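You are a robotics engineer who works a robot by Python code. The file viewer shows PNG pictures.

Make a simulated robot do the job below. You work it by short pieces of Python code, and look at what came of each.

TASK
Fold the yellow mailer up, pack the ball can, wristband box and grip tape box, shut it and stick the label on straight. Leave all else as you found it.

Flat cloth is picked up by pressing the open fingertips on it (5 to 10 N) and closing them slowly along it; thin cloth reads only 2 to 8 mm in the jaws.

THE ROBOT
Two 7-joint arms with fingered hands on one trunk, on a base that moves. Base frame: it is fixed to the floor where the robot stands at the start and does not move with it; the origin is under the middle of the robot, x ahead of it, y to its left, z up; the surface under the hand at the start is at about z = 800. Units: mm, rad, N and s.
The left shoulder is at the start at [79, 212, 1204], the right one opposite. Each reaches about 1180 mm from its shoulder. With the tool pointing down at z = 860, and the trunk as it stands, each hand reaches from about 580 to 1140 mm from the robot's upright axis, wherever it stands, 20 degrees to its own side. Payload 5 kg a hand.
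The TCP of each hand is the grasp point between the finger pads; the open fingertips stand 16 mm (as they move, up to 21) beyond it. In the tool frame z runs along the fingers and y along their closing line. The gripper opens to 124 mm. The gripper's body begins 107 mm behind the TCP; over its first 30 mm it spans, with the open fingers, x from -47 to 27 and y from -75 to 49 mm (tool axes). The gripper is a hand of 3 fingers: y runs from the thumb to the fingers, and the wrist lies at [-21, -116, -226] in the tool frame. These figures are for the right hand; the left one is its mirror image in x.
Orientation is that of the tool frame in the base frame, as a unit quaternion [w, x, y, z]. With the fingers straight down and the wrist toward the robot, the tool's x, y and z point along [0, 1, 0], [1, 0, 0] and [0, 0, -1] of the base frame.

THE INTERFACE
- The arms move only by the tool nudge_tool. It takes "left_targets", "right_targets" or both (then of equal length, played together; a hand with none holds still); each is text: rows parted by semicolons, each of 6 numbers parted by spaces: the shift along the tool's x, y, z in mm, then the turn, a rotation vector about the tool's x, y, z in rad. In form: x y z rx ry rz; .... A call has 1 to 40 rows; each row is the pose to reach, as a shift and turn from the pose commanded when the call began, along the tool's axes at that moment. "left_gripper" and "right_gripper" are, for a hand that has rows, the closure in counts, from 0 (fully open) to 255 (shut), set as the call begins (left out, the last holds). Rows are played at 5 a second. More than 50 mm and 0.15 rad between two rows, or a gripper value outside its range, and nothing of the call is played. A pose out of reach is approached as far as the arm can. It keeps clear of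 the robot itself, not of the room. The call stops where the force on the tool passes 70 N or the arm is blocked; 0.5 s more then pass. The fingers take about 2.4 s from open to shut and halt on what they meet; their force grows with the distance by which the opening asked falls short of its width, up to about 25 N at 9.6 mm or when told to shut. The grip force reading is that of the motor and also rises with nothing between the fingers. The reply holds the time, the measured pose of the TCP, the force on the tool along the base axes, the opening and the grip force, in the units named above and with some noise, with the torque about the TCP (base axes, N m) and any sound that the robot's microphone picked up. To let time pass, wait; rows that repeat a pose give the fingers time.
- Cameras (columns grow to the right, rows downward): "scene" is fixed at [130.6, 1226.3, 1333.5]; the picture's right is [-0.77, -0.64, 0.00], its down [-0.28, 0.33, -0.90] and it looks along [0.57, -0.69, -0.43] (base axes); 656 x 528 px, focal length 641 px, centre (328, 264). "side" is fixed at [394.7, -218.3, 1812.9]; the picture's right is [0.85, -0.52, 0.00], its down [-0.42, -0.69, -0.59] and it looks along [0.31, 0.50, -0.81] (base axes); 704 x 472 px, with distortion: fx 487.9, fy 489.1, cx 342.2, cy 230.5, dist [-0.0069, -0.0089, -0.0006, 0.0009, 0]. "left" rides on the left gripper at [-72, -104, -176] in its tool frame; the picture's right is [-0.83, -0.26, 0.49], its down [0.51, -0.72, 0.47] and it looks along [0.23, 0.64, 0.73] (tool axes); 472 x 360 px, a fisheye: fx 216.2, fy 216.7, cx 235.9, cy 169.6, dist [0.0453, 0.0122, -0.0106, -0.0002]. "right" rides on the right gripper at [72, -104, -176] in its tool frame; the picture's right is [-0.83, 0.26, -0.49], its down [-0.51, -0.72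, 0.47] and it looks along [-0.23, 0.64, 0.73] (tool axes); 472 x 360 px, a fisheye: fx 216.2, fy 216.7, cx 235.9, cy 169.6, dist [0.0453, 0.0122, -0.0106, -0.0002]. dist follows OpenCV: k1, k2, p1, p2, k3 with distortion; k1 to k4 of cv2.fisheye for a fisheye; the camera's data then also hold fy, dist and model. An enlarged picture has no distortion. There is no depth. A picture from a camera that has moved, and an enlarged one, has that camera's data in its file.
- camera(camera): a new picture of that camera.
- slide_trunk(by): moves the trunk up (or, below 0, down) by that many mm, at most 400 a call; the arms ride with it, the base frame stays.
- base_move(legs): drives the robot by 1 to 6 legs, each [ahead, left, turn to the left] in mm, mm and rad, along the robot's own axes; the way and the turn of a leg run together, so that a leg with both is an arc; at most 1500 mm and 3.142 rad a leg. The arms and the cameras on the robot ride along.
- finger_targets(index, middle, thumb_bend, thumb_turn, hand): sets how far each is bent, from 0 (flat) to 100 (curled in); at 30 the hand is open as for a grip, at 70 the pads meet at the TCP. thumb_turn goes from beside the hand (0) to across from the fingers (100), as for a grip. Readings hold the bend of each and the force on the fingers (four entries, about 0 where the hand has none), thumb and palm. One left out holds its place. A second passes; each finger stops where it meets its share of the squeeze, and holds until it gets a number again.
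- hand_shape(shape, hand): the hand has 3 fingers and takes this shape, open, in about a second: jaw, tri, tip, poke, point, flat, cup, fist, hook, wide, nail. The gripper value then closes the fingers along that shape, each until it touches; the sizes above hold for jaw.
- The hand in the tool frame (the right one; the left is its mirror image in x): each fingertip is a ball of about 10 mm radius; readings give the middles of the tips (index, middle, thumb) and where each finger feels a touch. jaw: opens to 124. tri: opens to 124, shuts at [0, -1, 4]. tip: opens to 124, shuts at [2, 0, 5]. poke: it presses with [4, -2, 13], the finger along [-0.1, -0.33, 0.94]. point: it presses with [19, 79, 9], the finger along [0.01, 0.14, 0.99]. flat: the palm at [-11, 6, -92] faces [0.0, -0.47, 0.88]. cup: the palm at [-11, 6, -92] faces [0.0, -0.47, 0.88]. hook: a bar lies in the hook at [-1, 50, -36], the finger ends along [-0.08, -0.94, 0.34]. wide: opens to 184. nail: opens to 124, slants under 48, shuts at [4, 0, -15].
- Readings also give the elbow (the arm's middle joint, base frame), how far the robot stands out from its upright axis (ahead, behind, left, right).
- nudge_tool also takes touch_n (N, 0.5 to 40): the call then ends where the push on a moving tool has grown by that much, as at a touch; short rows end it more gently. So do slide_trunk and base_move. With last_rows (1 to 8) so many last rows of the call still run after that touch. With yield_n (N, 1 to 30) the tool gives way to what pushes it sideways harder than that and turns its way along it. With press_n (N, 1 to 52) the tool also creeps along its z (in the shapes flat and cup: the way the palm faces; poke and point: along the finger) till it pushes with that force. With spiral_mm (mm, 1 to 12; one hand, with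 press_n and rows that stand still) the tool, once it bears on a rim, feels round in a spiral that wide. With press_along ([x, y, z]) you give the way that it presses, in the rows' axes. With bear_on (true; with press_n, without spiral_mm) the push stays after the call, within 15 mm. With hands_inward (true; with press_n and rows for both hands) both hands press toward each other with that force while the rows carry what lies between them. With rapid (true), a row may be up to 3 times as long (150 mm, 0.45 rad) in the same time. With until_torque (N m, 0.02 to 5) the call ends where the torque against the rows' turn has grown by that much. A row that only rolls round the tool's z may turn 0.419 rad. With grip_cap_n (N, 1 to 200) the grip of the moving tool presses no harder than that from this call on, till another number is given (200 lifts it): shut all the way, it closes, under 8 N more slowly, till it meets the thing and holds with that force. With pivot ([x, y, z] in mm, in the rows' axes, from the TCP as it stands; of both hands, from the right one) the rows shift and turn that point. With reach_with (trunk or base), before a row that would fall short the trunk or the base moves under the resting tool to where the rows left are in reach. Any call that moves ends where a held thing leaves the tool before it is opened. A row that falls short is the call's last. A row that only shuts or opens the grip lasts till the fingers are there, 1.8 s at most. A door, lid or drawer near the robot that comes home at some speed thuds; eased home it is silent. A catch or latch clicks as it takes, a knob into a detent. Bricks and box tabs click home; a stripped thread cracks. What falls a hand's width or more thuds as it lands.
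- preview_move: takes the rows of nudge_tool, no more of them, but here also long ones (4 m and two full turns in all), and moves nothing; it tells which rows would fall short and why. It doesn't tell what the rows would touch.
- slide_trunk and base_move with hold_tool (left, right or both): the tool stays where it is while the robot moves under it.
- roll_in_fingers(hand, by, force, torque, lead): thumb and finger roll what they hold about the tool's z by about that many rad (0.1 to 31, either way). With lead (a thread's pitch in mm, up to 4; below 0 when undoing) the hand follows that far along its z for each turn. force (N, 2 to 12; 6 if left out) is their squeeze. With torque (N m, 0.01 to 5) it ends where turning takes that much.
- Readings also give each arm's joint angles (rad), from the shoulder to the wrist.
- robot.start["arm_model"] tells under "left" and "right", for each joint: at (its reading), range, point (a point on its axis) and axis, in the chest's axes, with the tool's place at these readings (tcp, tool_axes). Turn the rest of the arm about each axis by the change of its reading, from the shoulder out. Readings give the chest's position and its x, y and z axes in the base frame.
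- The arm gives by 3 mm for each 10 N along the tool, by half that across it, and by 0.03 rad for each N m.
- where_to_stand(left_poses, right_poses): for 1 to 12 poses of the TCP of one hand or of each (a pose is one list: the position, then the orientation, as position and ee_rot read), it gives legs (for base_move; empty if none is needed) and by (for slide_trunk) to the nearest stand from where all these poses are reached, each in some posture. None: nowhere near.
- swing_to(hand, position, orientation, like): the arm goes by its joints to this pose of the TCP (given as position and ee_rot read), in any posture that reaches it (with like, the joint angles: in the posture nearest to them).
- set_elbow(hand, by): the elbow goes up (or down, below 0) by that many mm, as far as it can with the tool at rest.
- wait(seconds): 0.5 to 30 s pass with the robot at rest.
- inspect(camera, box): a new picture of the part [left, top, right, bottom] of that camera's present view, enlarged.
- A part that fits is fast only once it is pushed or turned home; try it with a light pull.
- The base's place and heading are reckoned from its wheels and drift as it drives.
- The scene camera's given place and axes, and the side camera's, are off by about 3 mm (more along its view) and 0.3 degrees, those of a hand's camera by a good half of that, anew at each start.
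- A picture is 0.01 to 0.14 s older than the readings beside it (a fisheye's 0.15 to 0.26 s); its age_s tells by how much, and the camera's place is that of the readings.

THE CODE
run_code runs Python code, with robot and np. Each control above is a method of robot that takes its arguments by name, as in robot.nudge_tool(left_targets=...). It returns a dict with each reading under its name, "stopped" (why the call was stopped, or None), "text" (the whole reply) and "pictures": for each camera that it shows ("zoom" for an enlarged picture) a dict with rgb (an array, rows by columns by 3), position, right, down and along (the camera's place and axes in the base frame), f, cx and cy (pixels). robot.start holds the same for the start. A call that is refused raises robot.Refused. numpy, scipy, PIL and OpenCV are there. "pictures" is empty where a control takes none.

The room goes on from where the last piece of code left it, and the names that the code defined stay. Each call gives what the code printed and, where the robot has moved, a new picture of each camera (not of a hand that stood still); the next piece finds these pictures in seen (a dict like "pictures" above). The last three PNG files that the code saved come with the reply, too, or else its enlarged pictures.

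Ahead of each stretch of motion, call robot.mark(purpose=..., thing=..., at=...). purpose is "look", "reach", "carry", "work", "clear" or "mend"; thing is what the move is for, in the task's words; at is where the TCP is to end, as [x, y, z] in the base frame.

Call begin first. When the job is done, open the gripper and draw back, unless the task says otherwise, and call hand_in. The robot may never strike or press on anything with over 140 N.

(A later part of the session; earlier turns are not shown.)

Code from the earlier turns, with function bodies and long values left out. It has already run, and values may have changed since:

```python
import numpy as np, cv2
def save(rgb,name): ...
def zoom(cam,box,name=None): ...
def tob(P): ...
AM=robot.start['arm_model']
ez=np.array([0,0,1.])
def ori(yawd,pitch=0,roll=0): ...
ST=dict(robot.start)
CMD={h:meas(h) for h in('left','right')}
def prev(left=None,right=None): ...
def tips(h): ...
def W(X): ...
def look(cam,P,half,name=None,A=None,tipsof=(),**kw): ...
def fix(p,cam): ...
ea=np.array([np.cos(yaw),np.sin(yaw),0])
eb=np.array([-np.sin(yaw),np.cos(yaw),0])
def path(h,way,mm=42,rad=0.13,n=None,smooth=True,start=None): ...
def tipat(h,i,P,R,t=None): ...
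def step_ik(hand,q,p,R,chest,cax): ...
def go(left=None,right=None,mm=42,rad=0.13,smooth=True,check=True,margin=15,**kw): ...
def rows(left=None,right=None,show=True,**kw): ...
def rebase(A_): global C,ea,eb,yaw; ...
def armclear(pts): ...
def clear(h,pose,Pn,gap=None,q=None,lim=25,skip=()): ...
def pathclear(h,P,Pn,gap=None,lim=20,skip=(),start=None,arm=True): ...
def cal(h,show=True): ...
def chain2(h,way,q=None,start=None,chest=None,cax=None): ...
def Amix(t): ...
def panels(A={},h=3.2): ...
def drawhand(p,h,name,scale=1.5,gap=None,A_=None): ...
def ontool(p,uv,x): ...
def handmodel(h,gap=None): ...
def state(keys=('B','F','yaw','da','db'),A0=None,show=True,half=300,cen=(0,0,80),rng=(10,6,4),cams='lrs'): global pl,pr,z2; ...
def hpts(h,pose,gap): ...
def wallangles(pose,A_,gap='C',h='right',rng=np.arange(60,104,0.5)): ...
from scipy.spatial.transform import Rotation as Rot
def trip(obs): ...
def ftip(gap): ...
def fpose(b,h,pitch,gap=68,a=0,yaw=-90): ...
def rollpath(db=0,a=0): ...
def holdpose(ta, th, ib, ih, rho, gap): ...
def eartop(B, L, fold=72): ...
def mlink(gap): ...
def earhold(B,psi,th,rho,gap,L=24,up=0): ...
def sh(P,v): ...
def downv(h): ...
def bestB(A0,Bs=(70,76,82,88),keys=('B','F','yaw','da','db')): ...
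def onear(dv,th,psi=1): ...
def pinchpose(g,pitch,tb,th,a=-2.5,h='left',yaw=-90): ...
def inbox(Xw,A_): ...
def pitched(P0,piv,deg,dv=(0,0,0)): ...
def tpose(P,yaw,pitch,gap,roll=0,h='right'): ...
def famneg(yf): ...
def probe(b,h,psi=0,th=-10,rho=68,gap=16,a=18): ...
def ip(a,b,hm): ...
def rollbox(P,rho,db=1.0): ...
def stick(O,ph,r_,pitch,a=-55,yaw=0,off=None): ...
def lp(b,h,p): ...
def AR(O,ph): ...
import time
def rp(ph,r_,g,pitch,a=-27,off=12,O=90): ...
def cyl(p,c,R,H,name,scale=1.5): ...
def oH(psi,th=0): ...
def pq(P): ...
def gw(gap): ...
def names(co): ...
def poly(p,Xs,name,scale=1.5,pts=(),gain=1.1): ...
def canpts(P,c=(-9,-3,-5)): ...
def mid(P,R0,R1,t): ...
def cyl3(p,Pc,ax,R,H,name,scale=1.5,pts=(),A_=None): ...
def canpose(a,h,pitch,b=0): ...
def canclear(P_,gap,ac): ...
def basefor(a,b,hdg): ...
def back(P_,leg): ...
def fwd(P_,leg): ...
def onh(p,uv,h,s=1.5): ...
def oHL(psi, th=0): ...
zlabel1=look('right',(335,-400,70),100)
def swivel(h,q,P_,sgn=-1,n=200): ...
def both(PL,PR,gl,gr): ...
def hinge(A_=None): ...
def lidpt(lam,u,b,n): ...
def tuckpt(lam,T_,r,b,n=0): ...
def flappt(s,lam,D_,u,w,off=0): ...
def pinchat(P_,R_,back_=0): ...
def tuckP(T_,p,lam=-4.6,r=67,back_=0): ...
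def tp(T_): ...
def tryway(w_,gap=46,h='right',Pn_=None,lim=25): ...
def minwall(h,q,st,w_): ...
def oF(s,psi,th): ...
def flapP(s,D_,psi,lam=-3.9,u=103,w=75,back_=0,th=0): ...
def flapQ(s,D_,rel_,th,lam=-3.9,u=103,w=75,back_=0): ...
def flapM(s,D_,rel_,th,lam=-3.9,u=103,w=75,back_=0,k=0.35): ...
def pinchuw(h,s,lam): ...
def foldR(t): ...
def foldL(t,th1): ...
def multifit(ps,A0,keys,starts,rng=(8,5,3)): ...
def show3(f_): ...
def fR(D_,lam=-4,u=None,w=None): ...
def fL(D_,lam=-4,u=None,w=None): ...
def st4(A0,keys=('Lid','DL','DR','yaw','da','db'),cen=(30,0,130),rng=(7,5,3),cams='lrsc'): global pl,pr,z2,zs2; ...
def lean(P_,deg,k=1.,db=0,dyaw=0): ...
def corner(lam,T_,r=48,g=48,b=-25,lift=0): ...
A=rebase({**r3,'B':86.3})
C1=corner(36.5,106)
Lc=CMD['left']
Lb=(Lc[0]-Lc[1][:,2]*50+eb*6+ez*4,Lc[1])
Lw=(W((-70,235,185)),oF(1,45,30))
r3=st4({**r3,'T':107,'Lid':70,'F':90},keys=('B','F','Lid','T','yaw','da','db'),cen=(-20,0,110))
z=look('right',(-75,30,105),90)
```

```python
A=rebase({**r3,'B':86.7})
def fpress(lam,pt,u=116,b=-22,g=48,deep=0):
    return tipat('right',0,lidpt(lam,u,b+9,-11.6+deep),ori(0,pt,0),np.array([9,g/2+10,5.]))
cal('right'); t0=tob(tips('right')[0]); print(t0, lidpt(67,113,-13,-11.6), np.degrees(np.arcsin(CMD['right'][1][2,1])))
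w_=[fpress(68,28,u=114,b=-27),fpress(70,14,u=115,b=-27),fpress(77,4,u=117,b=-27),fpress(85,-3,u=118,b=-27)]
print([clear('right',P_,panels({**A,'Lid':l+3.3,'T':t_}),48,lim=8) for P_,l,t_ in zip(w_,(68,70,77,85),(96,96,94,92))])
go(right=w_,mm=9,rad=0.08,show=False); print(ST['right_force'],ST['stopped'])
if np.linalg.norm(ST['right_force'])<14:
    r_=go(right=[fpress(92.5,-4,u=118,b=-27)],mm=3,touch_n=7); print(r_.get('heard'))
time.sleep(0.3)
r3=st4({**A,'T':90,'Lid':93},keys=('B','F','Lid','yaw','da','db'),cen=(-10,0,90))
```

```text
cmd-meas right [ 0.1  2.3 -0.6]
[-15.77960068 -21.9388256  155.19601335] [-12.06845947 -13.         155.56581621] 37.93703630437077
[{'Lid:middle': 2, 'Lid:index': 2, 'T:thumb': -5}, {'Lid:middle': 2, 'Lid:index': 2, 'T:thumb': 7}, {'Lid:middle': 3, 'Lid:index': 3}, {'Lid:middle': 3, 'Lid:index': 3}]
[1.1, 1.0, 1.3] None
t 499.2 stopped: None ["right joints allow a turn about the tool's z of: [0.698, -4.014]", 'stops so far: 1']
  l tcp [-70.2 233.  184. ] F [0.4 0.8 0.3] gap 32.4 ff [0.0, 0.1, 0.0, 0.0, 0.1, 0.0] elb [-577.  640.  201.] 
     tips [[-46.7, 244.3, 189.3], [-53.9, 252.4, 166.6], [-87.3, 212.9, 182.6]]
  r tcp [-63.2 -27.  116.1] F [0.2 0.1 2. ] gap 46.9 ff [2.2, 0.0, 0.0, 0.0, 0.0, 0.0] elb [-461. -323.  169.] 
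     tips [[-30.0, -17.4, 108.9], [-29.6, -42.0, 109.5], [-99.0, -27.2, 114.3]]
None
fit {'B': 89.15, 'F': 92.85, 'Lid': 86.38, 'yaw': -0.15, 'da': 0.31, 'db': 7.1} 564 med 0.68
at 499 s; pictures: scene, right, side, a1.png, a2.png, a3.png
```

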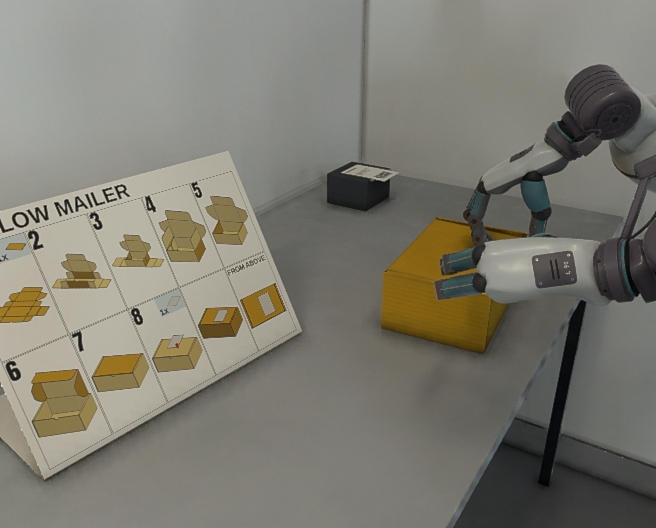

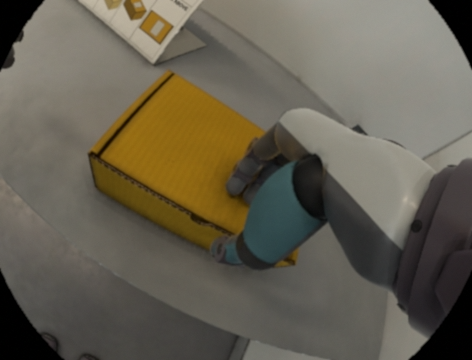

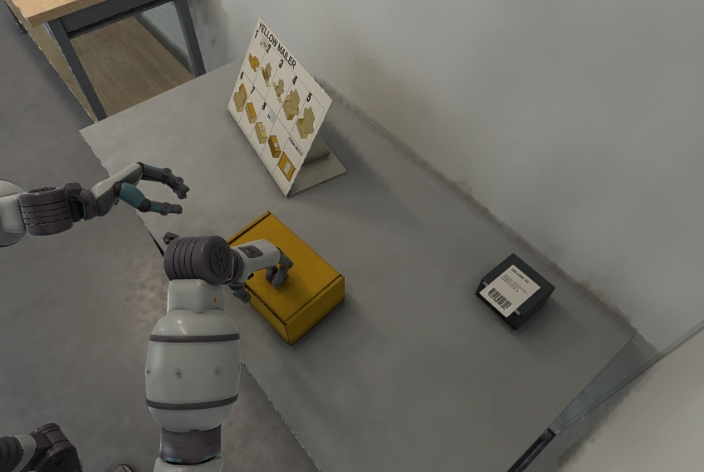

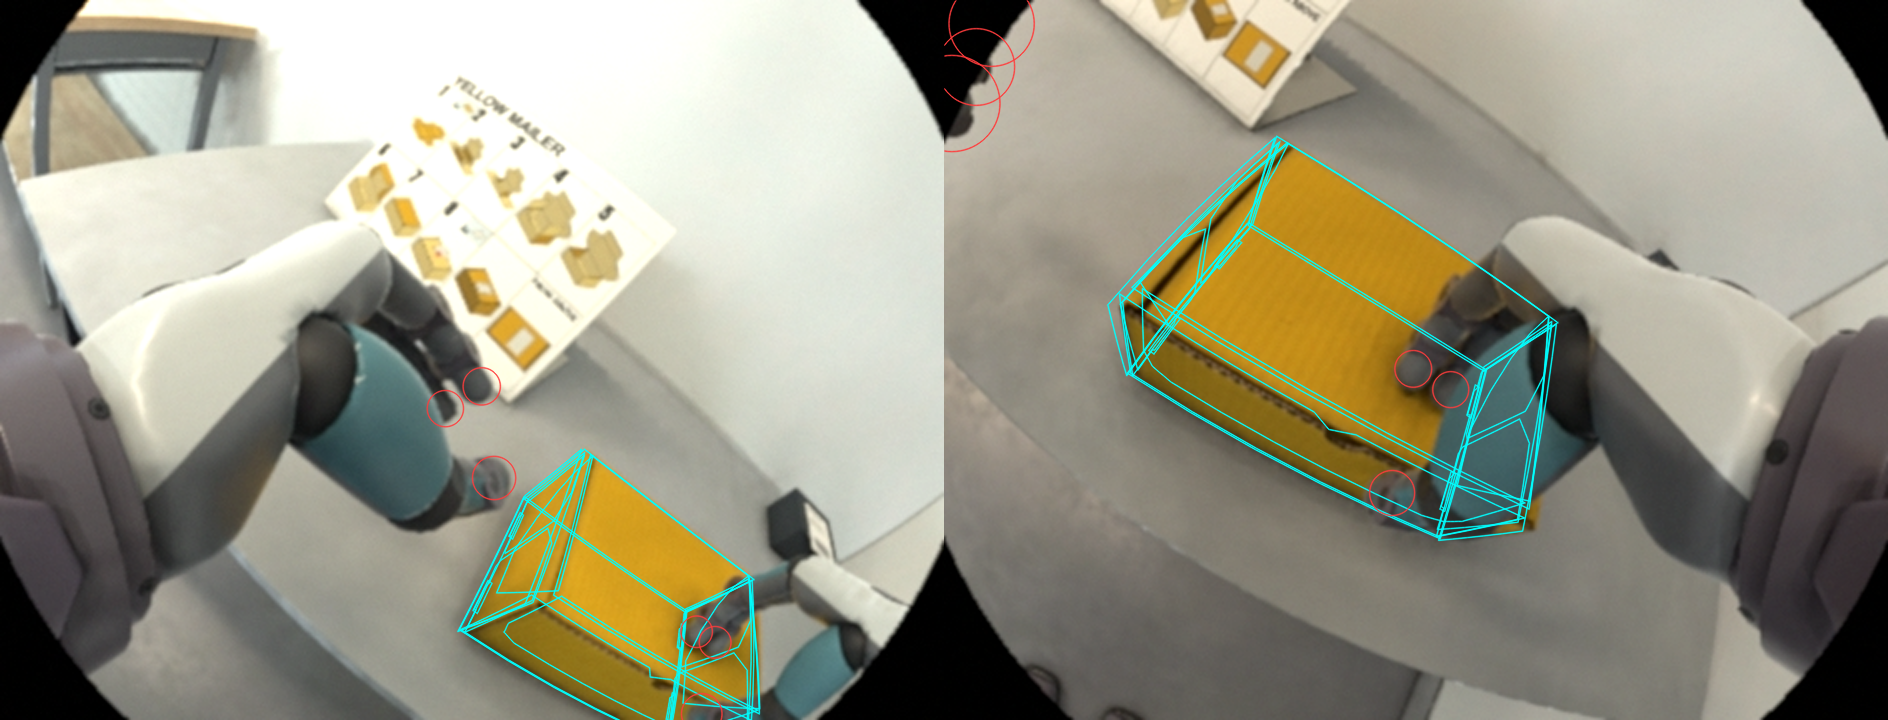

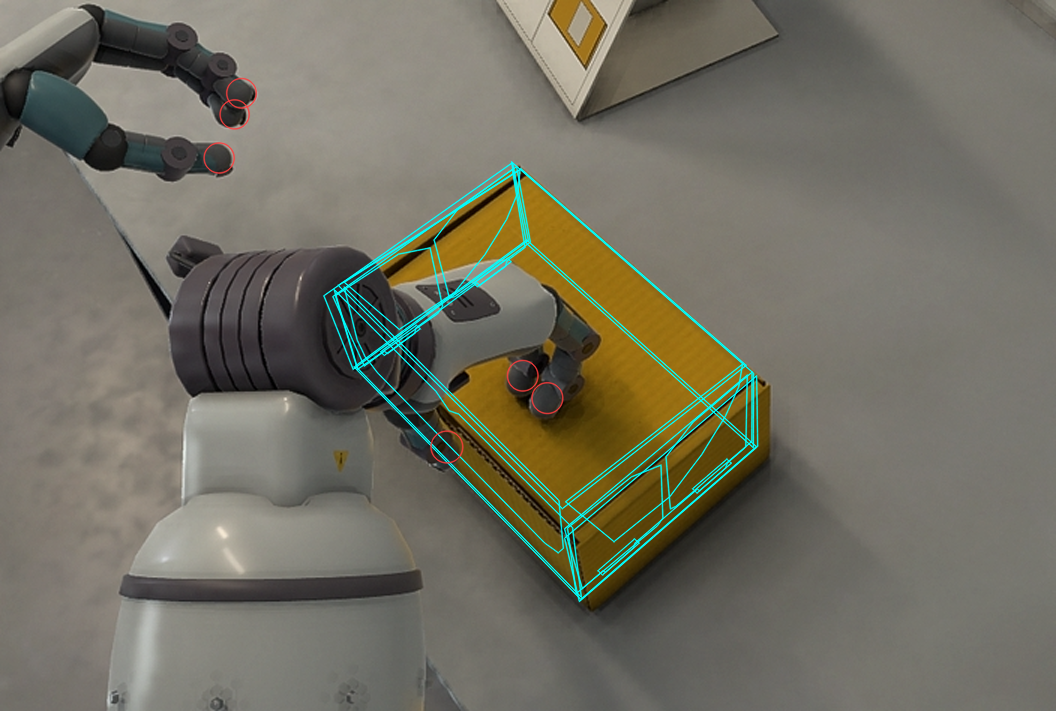

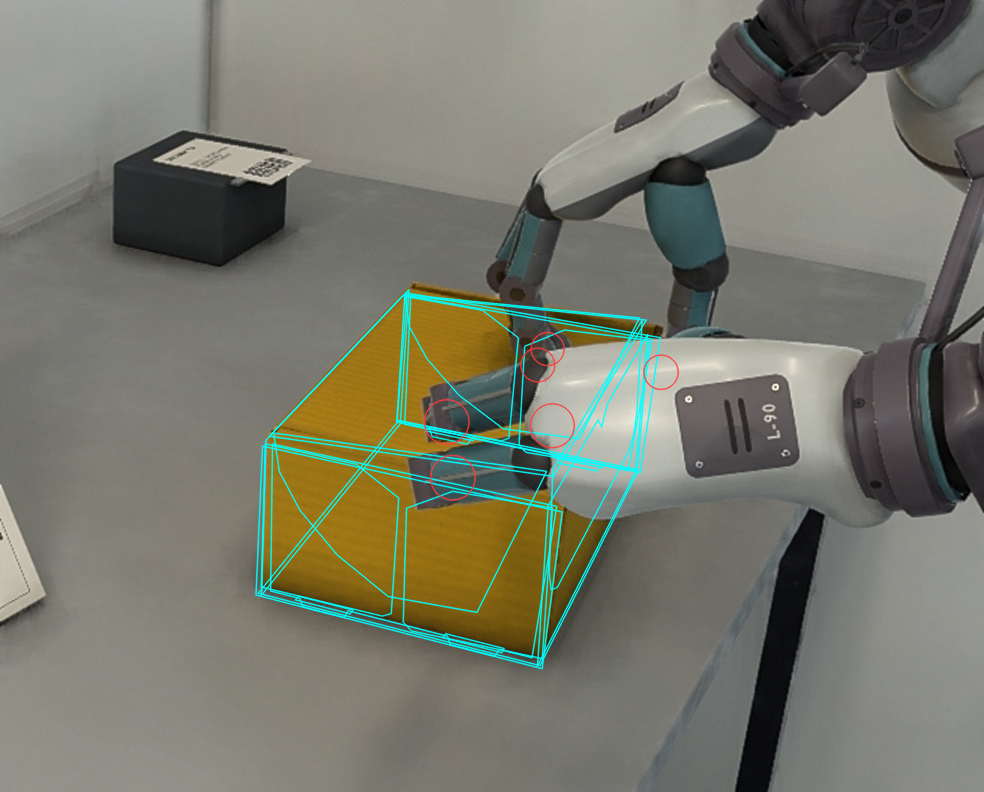

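```python
robot.mark(purpose='clear',thing='lid of the yellow mailer',at=[float(v) for v in W((-40,-90,190))])
w_=[sh(CMD['right'],ez*30),(W((-35,-110,185)),ori(-10,20,0))]
print(chain2('right',w_))
go(right=w_,mm=25)
time.sleep(0.3)
A={**A,'T':90,'Lid':93,'DL':89,'DR':89}
z=look('side',(0,0,80),170); save(cv2.resize(np.clip(z['rgb']*1.4,0,255).astype(np.uint8),None,fx=1.5,fy=1.5,interpolation=cv2.INTER_CUBIC),'a1.png')
z=look('right',(-30,0,90),150); save(cv2.resize(np.clip(z['rgb']*1.2,0,255).astype(np.uint8),None,fx=2,fy=2,interpolation=cv2.INTER_CUBIC),'a2.png')
z=look('left',(-30,30,90),150); save(cv2.resize(np.clip(z['rgb']*1.0,0,255).astype(np.uint8),None,fx=2,fy=2,interpolation=cv2.INTER_CUBIC),'a3.png')
```

```text
(array([ 0.52803849,  0.63843732, -0.43788468,  2.20438429,  0.00997708,
       -1.40790651,  0.84698165]), '(-450,-319,174|w239 c999 t225 e0 j4 2.1) (-518,-373,176|w178 c999 t230 e0 j4 2.2)')
t 500.7 stopped: None ["right joints allow a turn about the tool's z of: [1.92, -4.538]", 'stops so far: 1']
  l tcp [-70.1 233.  184.1] F [-0.3 -0.1  0.3] gap 32.4 ff [0.1, 0.1, 0.1, 0.0, 0.0, 0.0] elb [-577.  640.  201.] 
     tips [[-46.6, 244.3, 189.4], [-53.8, 252.4, 166.7], [-87.2, 212.9, 182.7]]
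  r tcp [ -34.7 -111.7  186. ] F [ 0.6  0.2 -0.1] gap 46.8 ff [0.0, 0.1, 0.1, 0.0, 0.1, 0.0] elb [-521. -372.  176.] 
     tips [[-0.4, -107.8, 192.4], [-4.4, -132.4, 193.4], [-66.2, -106.3, 170.0]]
at 501 s; pictures: scene, right, side, a1.png, a2.png, a3.png
```

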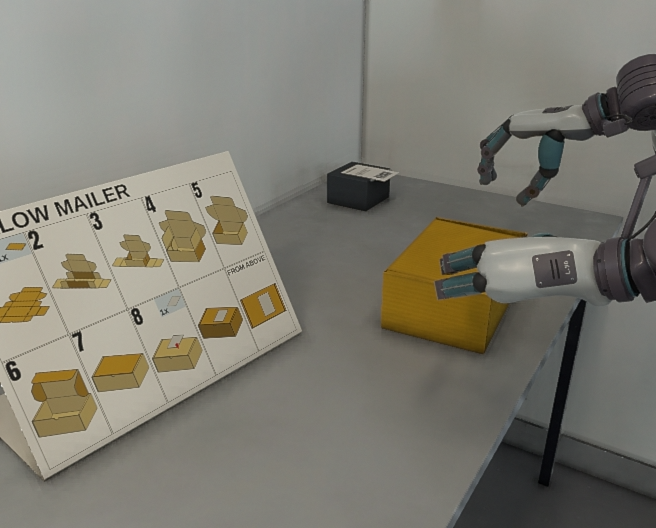

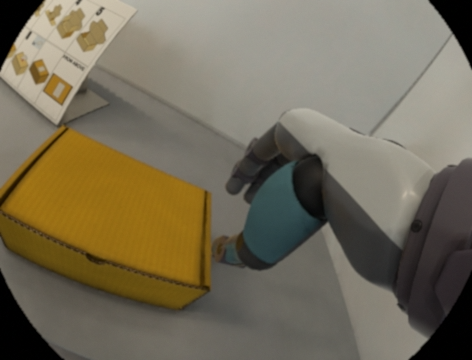

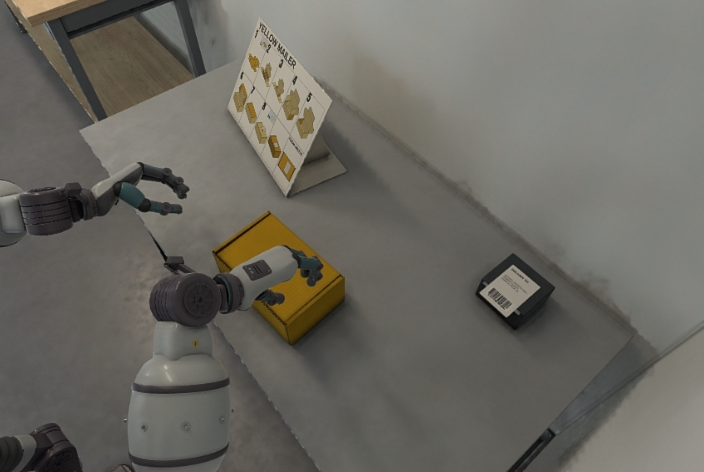

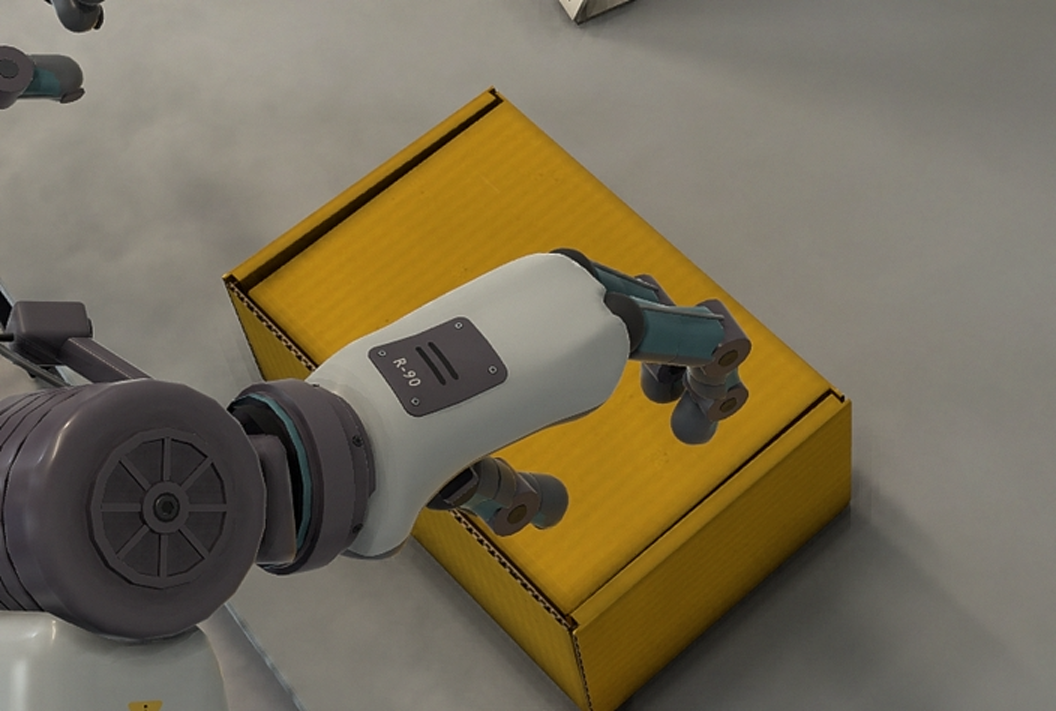

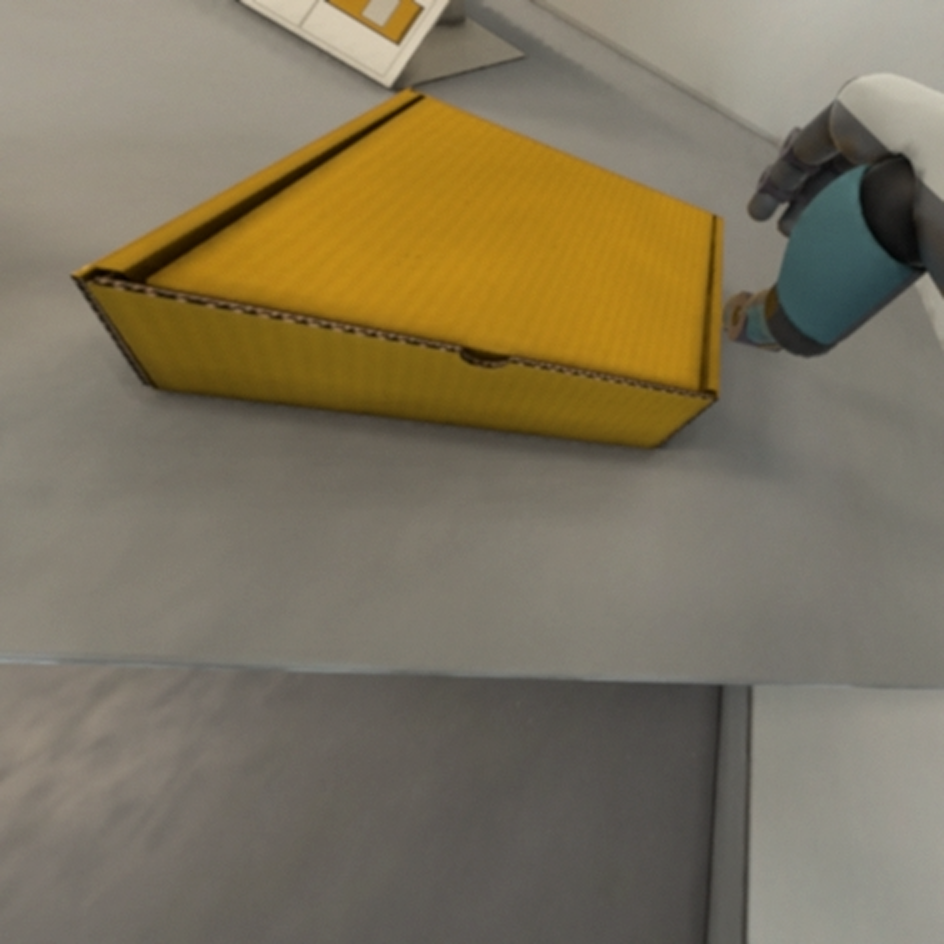

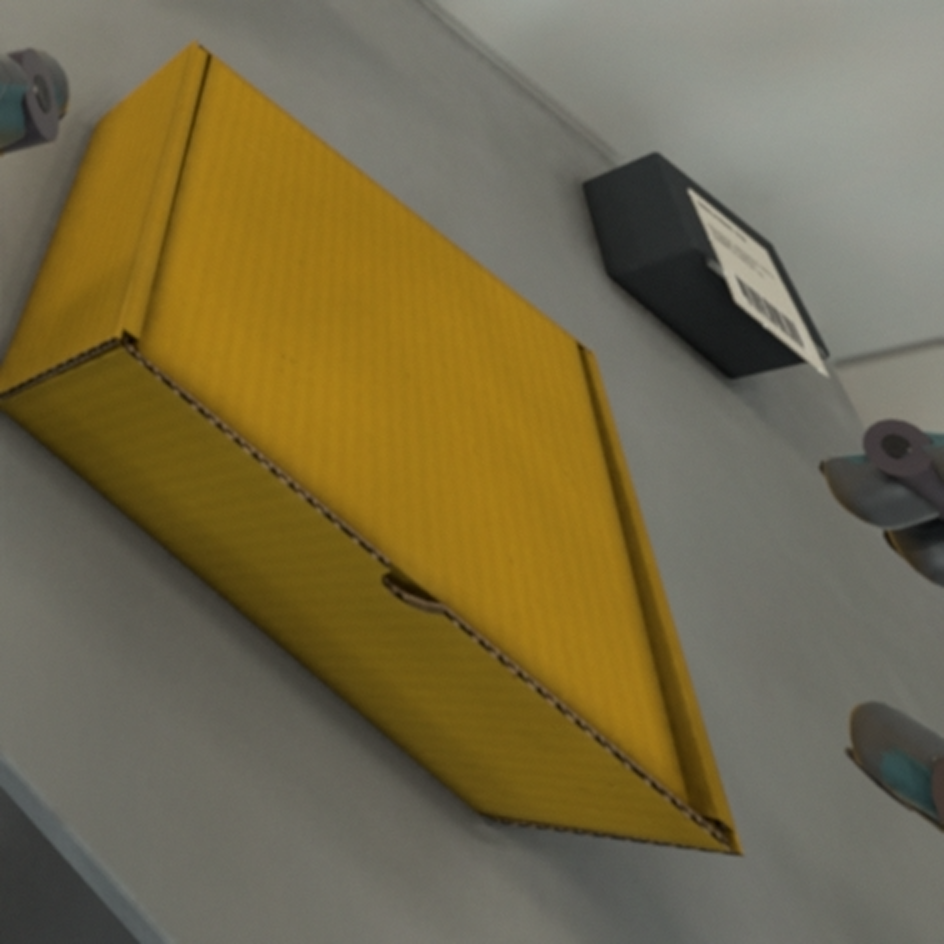

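```python
zl1=look('scene',(345,-395,70),90); save(cv2.resize(zl1['rgb'],None,fx=1.5,fy=1.5,interpolation=cv2.INTER_CUBIC),'a1.png')
zl2=look('side',(345,-395,70),90); save(cv2.resize(zl2['rgb'],None,fx=1.5,fy=1.5,interpolation=cv2.INTER_CUBIC),'a2.png')
zb=zoom('scene',[140,255,305,385]); save(cv2.resize(zb['rgb'],None,fx=1.7,fy=1.7,interpolation=cv2.INTER_CUBIC),'a3.png')
```

```text
at 501 s; pictures: a1.png, a2.png, a3.png
```

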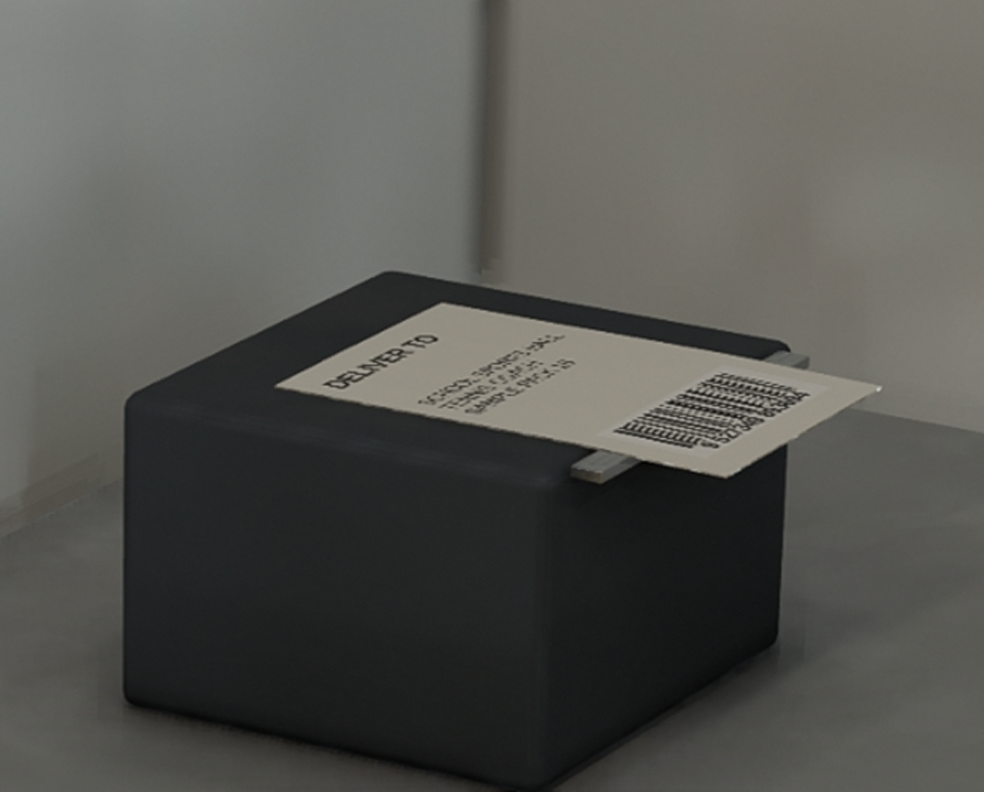

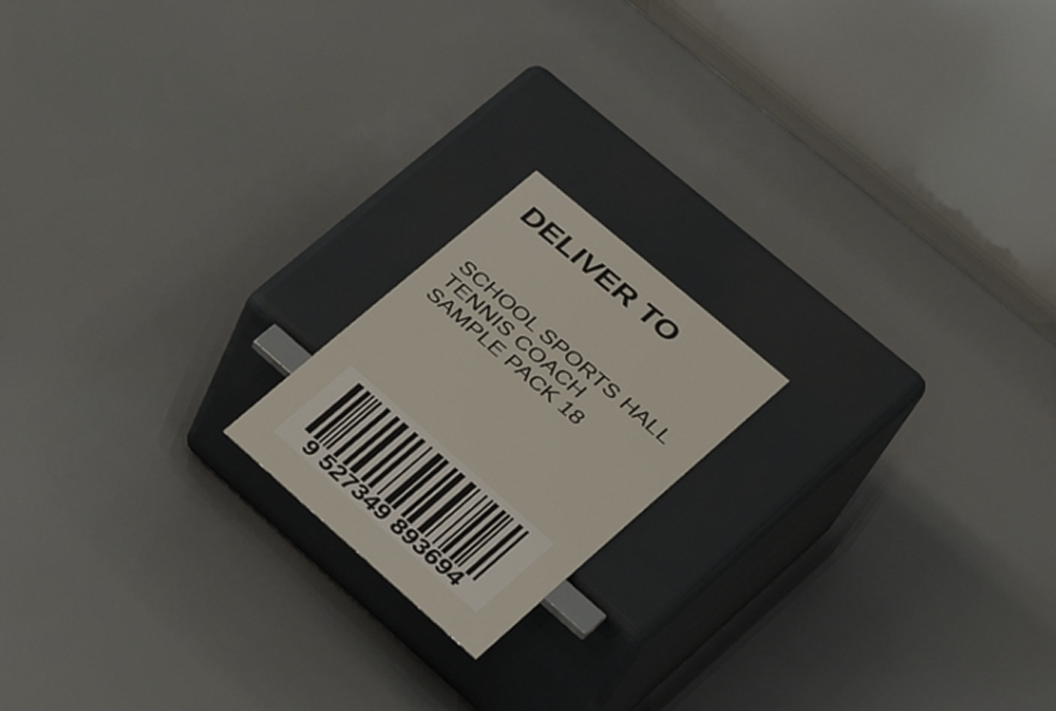

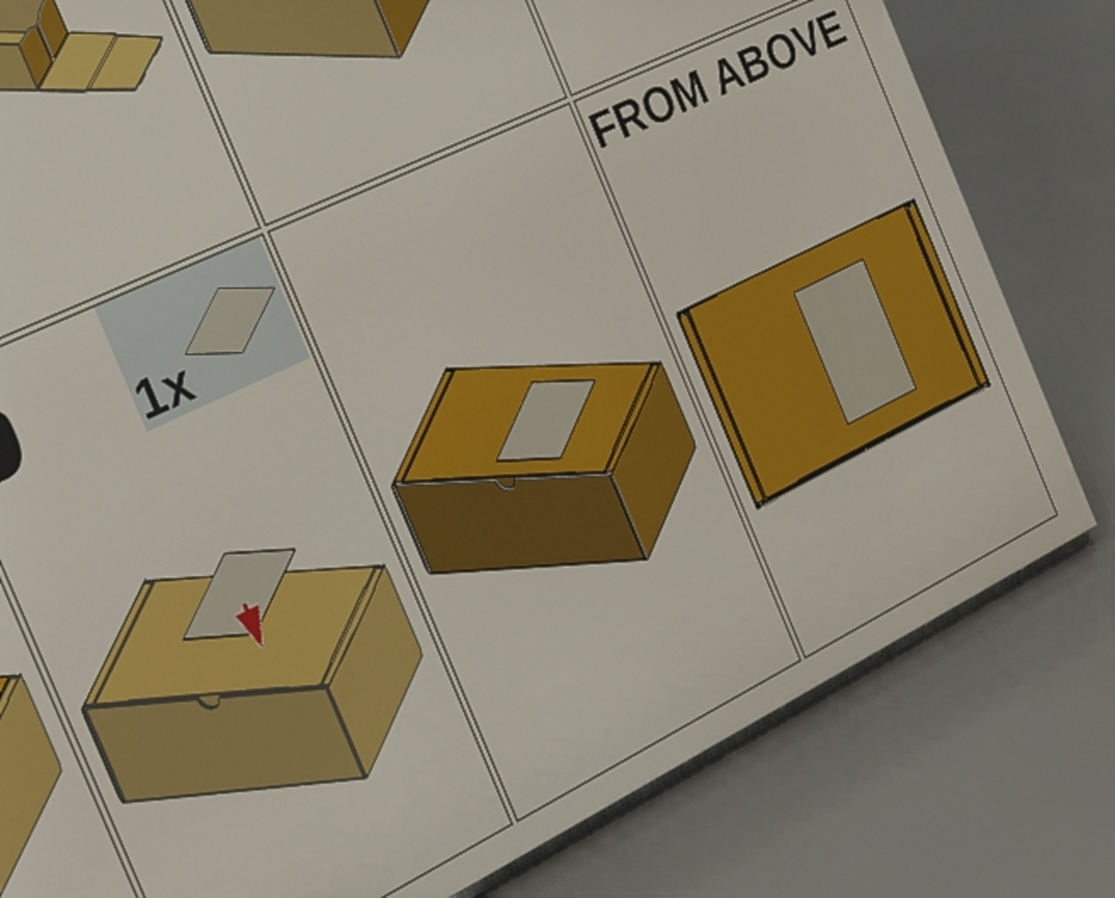

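```python
Hm=cv2.getPerspectiveTransform(np.float32([(678,313),(914,200),(990,385),(757,508)]),np.float32([(83,130),(83,-130),(-83,-130),(-83,130)]))
print(cv2.perspectiveTransform(np.float32([[(794,293),(864,260),(916,388),(847,424)]]),Hm).round(0))
def px(uv,s=1.5): return (np.array(uv,float)+.5)/s-.5
c_scene=[(275,386),(442,303),(882,388),(727,478)]; c_side=[(537,171),(790,381),(476,659),(222,431)]
LABb=[]
for u1,u2 in zip(c_scene,c_side):
    X=trip([(zl1,px(u1)),(zl2,px(u2))]); X=X[0] if isinstance(X,tuple) else X; LABb.append(tob(X))
LABb=np.array(LABb); print(LABb.round(1),[np.linalg.norm(LABb[i]-LABb[i-1]).round(1) for i in range(4)])
for u1,u2 in[((600,475),(252,344)),((809,358),(586,638))]:
    X=trip([(zl1,px(u1)),(zl2,px(u2))]); X=X[0] if isinstance(X,tuple) else X; print('bar',tob(X).round(1))
print([onh(zlabel1,uv,LABb[:,2].mean()).round(1) for uv in[(108,65),(412,115),(328,279)]])
```

```text
[[[ 57.  19.]
  [ 56. -59.]
  [-57. -58.]
  [-57.  19.]]]
[[ 387.6 -367.6   75.4]
 [ 380.3 -443.2   75.1]
 [ 266.9 -432.    74. ]
 [ 274.  -356.1   74.3]] [np.float64(114.2), np.float64(75.9), np.float64(114.0), np.float64(76.3)]
bar [ 299.4 -346.9   73.7]
bar [ 289.9 -446.7   73.5]
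[array([ 385.8, -440.1,   74.7]), array([ 273.5, -429.9,   74.7]), array([ 279.6, -355.1,   74.7])]
at 501 s; pictures: none, as the robot has not moved
```

```python
ne=(LABb[2]+LABb[3])/2; fe=(LABb[0]+LABb[1])/2; dl=(fe-ne)/np.linalg.norm(fe-ne); yl=np.degrees(np.arctan2(dl[1],dl[0])); print(ne,yl)
Pn=panels(A)
for pt in(55,60,64):
    Rl_=ori(yl,pt,0); GP=pinchat(ne+dl*14,Rl_); pre=sh(GP,-(W(dl)-W((0,0,0)))*50+ez*3)
    w_=[(W((110,-290,150)),ori(yl-8,pt-12,0)),pre]
    print(pt,chain2('right',w_+[GP]),prev(right=path('right',w_+[GP]))['text'][:100].split('\n')[0],pathclear('right',path('right',w_),Pn,40,lim=40))
    Pm,rad,N=handmodel('right',30); hz=(GP[0]+Pm@GP[1].T)[:,2]-800-rad; print({k:int(hz[N==k].min()) for k in set(N)})
```

```text
[ 270.42816676 -394.06320648   74.162595  ] -5.718435373386355
55 (array([ 0.82048791,  0.33834844,  0.12631505,  0.8603657 , -0.78000649,
        0.22500477,  0.98776082]), '(-544,-389,179|w147 c999 t147 e0 j4 1.8) (-450,-285,156|w166 c999 t47 e0 j4 1.1) (-388,-259,185|w221 c999 t49 e0 j4 0.9)') every row is in reach {}
{np.str_('thumb'): 44, np.str_('flange'): 56, np.str_('palmB'): 98, np.str_('middle'): 85, np.str_('cam'): 72, np.str_('index'): 85, np.str_('palmA'): 96}
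60 (array([ 0.8617187 ,  0.21875379,  0.41309071,  0.79746262, -0.97700639,
        0.41467211,  0.90840435]), '(-556,-373,164|w149 c999 t130 e0 j4 1.8) (-431,-221,142|w186 c999 t27 e0 j4 1.0) (-368,-214,183|w222 c999 t31 e0 j4 0.8)') every row is in reach {}
{np.str_('thumb'): 41, np.str_('flange'): 34, np.str_('palmB'): 85, np.str_('middle'): 86, np.str_('cam'): 53, np.str_('index'): 86, np.str_('palmA'): 83}
64 (array([ 0.91128664,  0.16116389,  0.60637157,  0.7309471 , -1.06381252,
        0.56125611,  0.81104989]), '(-564,-356,150|w150 c999 t116 e0 j4 1.7) (-410,-181,146|w208 c999 t14 e0 j4 1.0) (-351,-192,192|w222 c999 t13 e0 j4 0.7)') every row is in reach {}
{np.str_('thumb'): 38, np.str_('flange'): 16, np.str_('palmB'): 75, np.str_('middle'): 86, np.str_('cam'): 38, np.str_('index'): 86, np.str_('palmA'): 73}
at 501 s; pictures: scene, side
```

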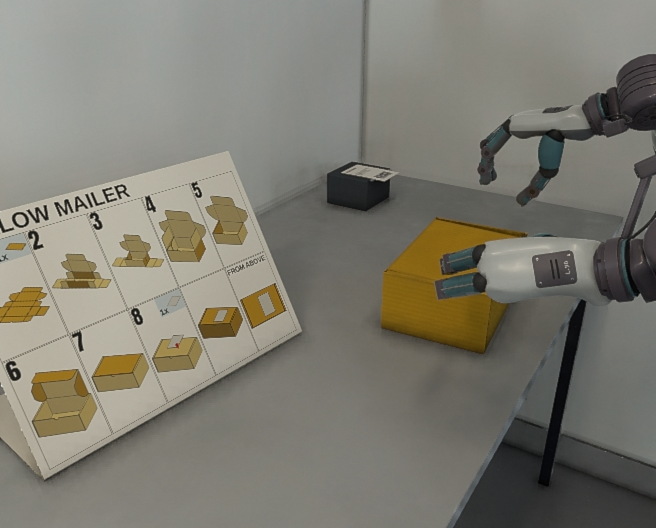

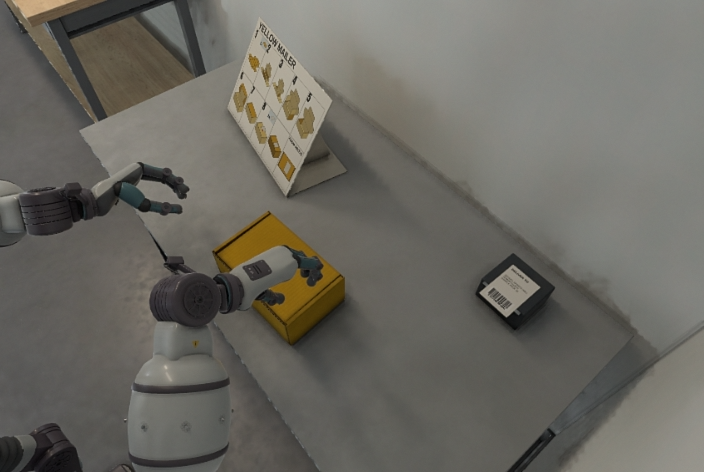

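```python
import time
ps=fix(robot.camera(camera='side')['pictures']['side'],'side'); save(cv2.resize(ps['rgb'],None,fx=1.6,fy=1.6,interpolation=cv2.INTER_CUBIC),'a.png')
pc=fix(robot.camera(camera='scene')['pictures']['scene'],'scene'); save(cv2.resize(pc['rgb'],None,fx=1.6,fy=1.6,interpolation=cv2.INTER_CUBIC),'b.png')
z=look('side',(330,-400,75),130); poly(z,[np.array([[*c,74.5] for c in np.array(LABb)[:,:2]])],'c.png')
print(LABb,ne,dl,yl)
```

```text
[[ 387.55179458 -367.63370343   75.44118385]
 [ 380.30536743 -443.22417377   75.14175778]
 [ 266.9030819  -432.02649652   73.9851203 ]
 [ 273.95325162 -356.09991645   74.34006971]] [ 270.42816676 -394.06320648   74.162595  ] [ 0.99497484 -0.09963503  0.00989603] -5.718435373386355
at 501 s; pictures: a.png, b.png, c.png
```

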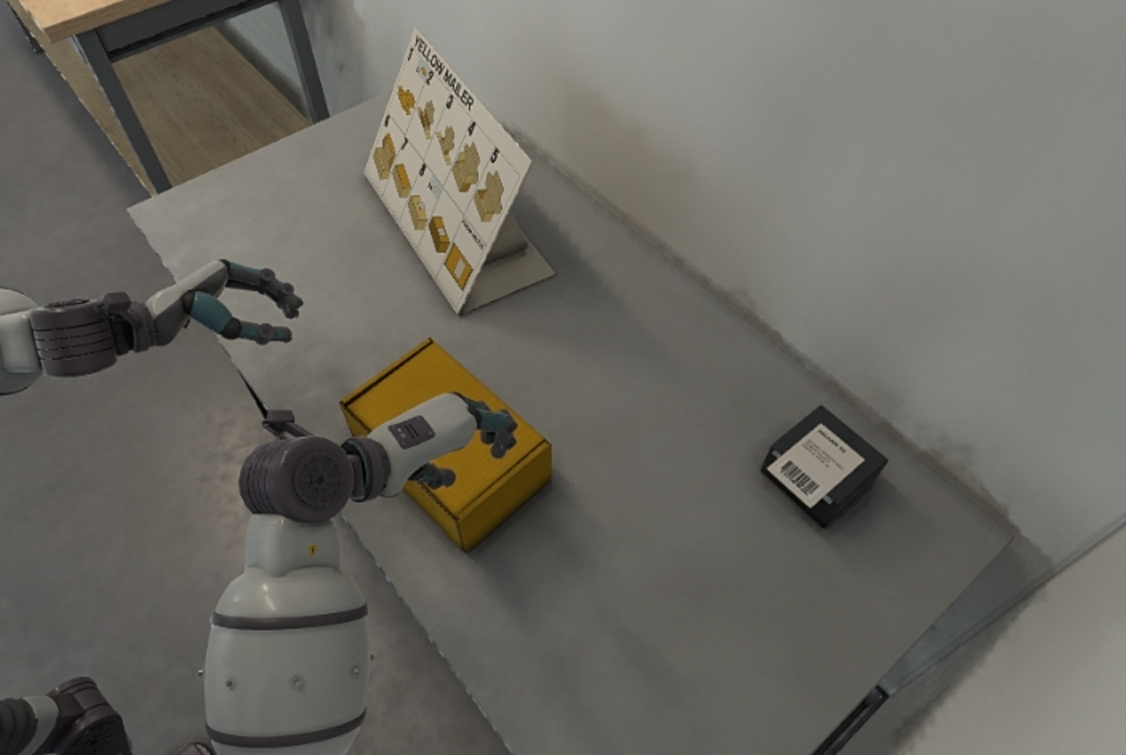

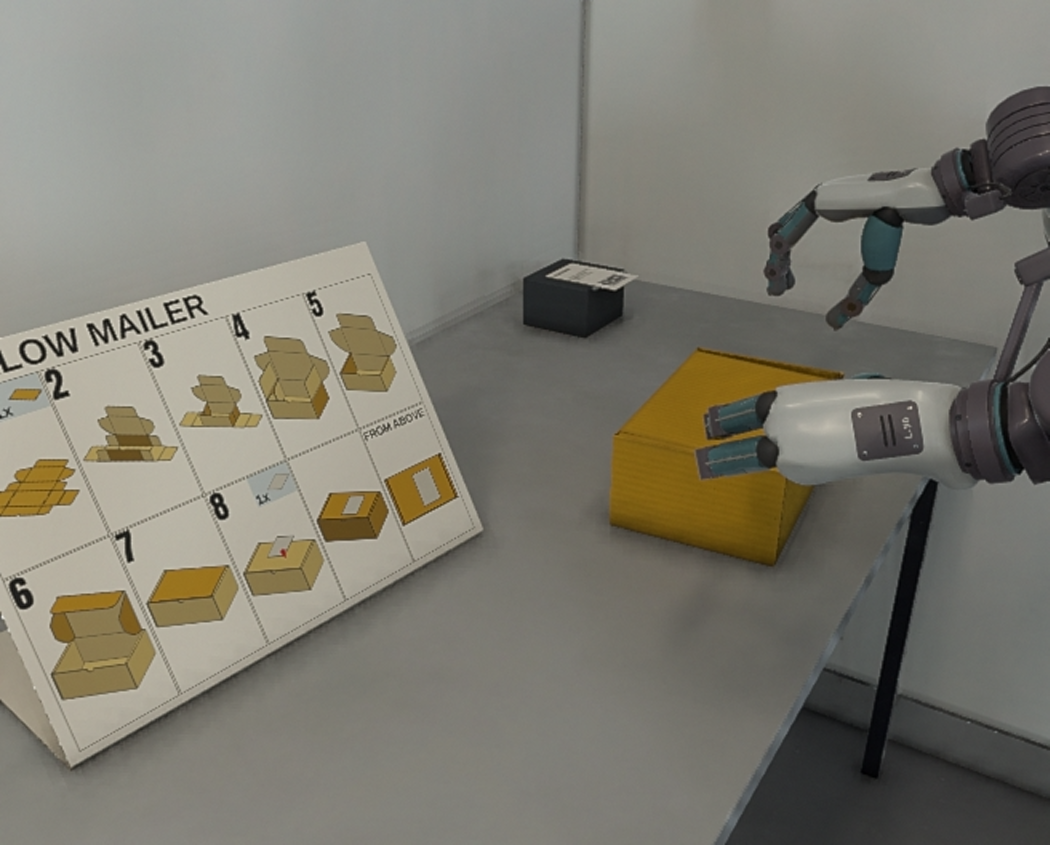

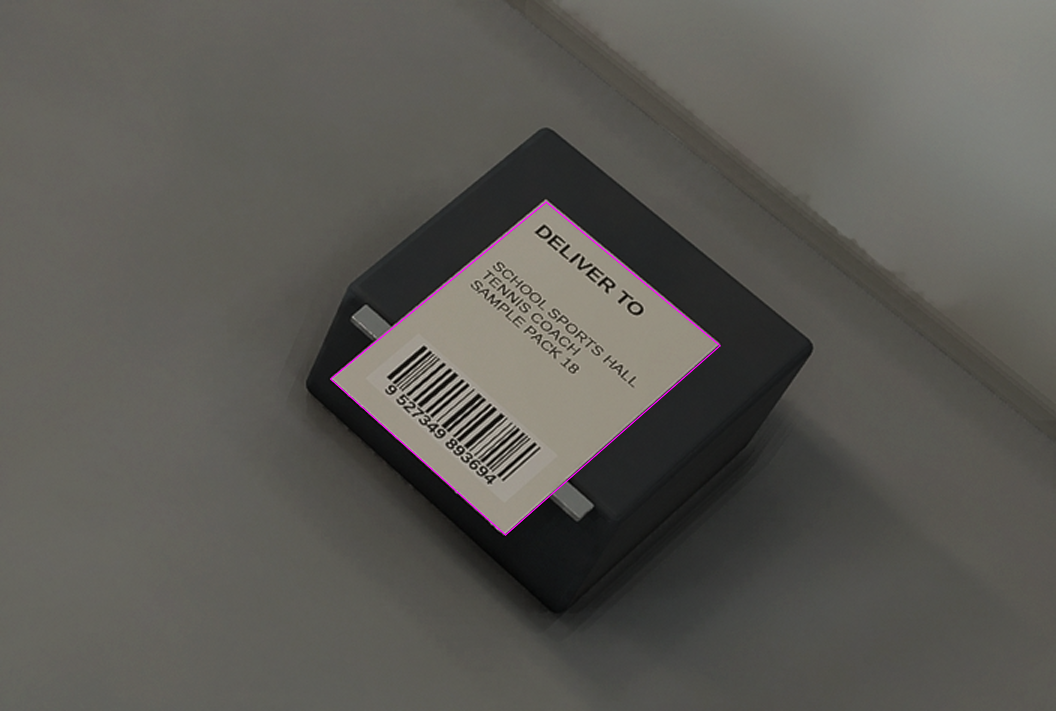

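```python
print(np.round(AM['right']['range'],2))
rng=np.array(AM['right']['range']); rs=np.random.RandomState(0)
def sols(h,P,n=60):
    out=[]; rg=np.array(AM[h]['range'])
    for k in range(n):
        q=rs.uniform(rg[:,0],rg[:,1])
        for _ in range(8):
            q,e,pts=step_ik(h,q,P[0],P[1],ST['chest position'],ST['chest axes'])
            if e<0.5: break
        if e<0.5: out.append((q,pts))
    return out
for nm,R_ in (('down58',ori(yl,58,0)),('up90',ori(yl,90,0)@Rot.from_rotvec([0,0,np.pi]).as_matrix()),('up80',ori(yl,80,0)@Rot.from_rotvec([0,0,np.pi]).as_matrix())):
    GP=pinchat(ne+dl*14,R_); S=sols('right',GP); print(nm,len(S))
    for q,pts in S[:8]: print('  ',q.round(2),'elb',tob(pts[3]).round(),'wr',tob(pts[5]).round(),armclear(pts))
```

```text
[[-1.15  2.97]
 [-0.4   2.57]
 [-2.57  2.57]
 [ 0.03  2.51]
 [-2.86  2.86]
 [-2.01  2.01]
 [-3.    3.  ]]
down58 32
   [ 0.94  0.1   0.74  0.82 -1.51  0.53  1.12] elb [-343. -167.  195.] wr [  27. -391.   98.] {'tab': 40, 'wall': 222, 'board': 516}
   [ 0.88  0.17  0.54  0.83  1.86 -0.44 -2.06] elb [-360. -194.  185.] wr [  27. -391.   98.] {'tab': 40, 'wall': 222, 'board': 525}
   [ 1.07 -0.    1.15  0.82  1.25 -0.71 -2.07] elb [-303. -126.  231.] wr [  27. -391.   98.] {'tab': 40, 'wall': 222, 'board': 496}
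   [ 0.83  0.48 -0.23  0.82 -2.78 -0.27 -2.97] elb [-395. -311.  207.] wr [  27. -391.   98.] {'tab': 40, 'wall': 211, 'board': 549}
   [ 0.92  0.63 -0.67  0.82 -2.01 -0.39  2.91] elb [-389. -360.  247.] wr [  27. -391.   98.] {'tab': 40, 'wall': 193, 'board': 549}
   [ 0.83  0.47 -0.21  0.82 -2.83 -0.27 -2.94] elb [-395. -308.  205.] wr [  27. -391.   98.] {'tab': 40, 'wall': 212, 'board': 549}
   [ 1.5   0.05  2.23  0.82  0.43 -1.06 -2.46] elb [-218. -145.  373.] wr [  27. -391.   98.] {'tab': 40, 'wall': 222, 'board': 492}
   [ 1.06  0.72 -1.11  0.83 -1.59 -0.55  2.83] elb [-370. -388.  294.] wr [  27. -391.   98.] {'tab': 40, 'wall': 179, 'board': 549}
up90 36
   [ 1.45 -0.15  1.75  1.   -0.34 -0.73  1.69] elb [-222.  -55.  365.] wr [  58. -351.  190.] {'tab': 114, 'wall': 265, 'board': 444}
   [ 0.86  0.32  0.08  1.    0.35 -0.73  2.97] elb [-374. -251.  193.] wr [  58. -351.  190.] {'tab': 109, 'wall': 260, 'board': 504}
   [ 1.63  0.74 -2.15  1.   -2.83  0.26  1.76] elb [-294. -396.  455.] wr [  58. -351.  190.] {'tab': 114, 'wall': 178, 'board': 504}
   [ 0.86  0.32  0.08  1.    0.35 -0.73  2.97] elb [-374. -251.  193.] wr [  58. -351.  190.] {'tab': 109, 'wall': 260, 'board': 504}
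   [ 1.77  0.06  2.54  1.   -0.57 -0.54  1.06] elb [-188. -141.  493.] wr [  58. -351.  190.] {'tab': 115, 'wall': 265, 'board': 473}
   [ 1.41 -0.16  1.67  1.    2.83  0.75 -1.39] elb [-228.  -53.  350.] wr [  58. -351.  190.] {'tab': 114, 'wall': 265, 'board': 444}
   [ 0.94  0.07  0.58  1.    0.14 -0.8   2.57] elb [-337. -150.  197.] wr [  58. -351.  190.] {'tab': 111, 'wall': 265, 'board': 485}
   [ 0.86  0.28  0.16  1.    0.32 -0.74  2.9 ] elb [-370. -233.  190.] wr [  58. -351.  190.] {'tab': 108, 'wall': 265, 'board': 504}
up80 33
   [ 0.97  0.15  0.43  0.97  0.08 -0.98  2.76] elb [-327. -180.  213.] wr [  81. -354.  228.] {'tab': 139, 'wall': 265, 'board': 487}
   [ 1.82  0.63 -2.54  0.97 -1.94  0.15  1.19] elb [-258. -358.  514.] wr [  81. -354.  228.] {'tab': 146, 'wall': 221, 'board': 500}
   [ 1.33  0.78 -1.39  0.97  0.96 -0.55 -2.55] elb [-332. -408.  380.] wr [  81. -354.  228.] {'tab': 146, 'wall': 163, 'board': 500}
   [ 1.23 -0.1   1.16  0.97  2.78  0.92 -0.86] elb [-259.  -76.  289.] wr [  81. -354.  228.] {'tab': 146, 'wall': 265, 'board': 452}
   [ 1.72 -0.04  2.25  0.97  2.22  0.59 -1.49] elb [-189. -103.  474.] wr [  81. -354.  228.] {'tab': 146, 'wall': 265, 'board': 458}
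   [ 1.78  0.02  2.42  0.97  2.14  0.51 -1.59] elb [-187. -126.  498.] wr [  81. -354.  228.] {'tab': 146, 'wall': 265, 'board': 466}
   [ 0.93  0.31  0.11  0.97  0.28 -0.94  2.97] elb [-348. -244.  213.] wr [  81. -354.  228.] {'tab': 139, 'wall': 262, 'board': 500}
   [ 0.93  0.31  0.11  0.97  0.28 -0.94  2.97] elb [-348. -244.  213.] wr [  81. -354.  228.] {'tab': 139, 'wall': 262, 'board': 500}
at 501 s; pictures: none, as the robot has not moved
```

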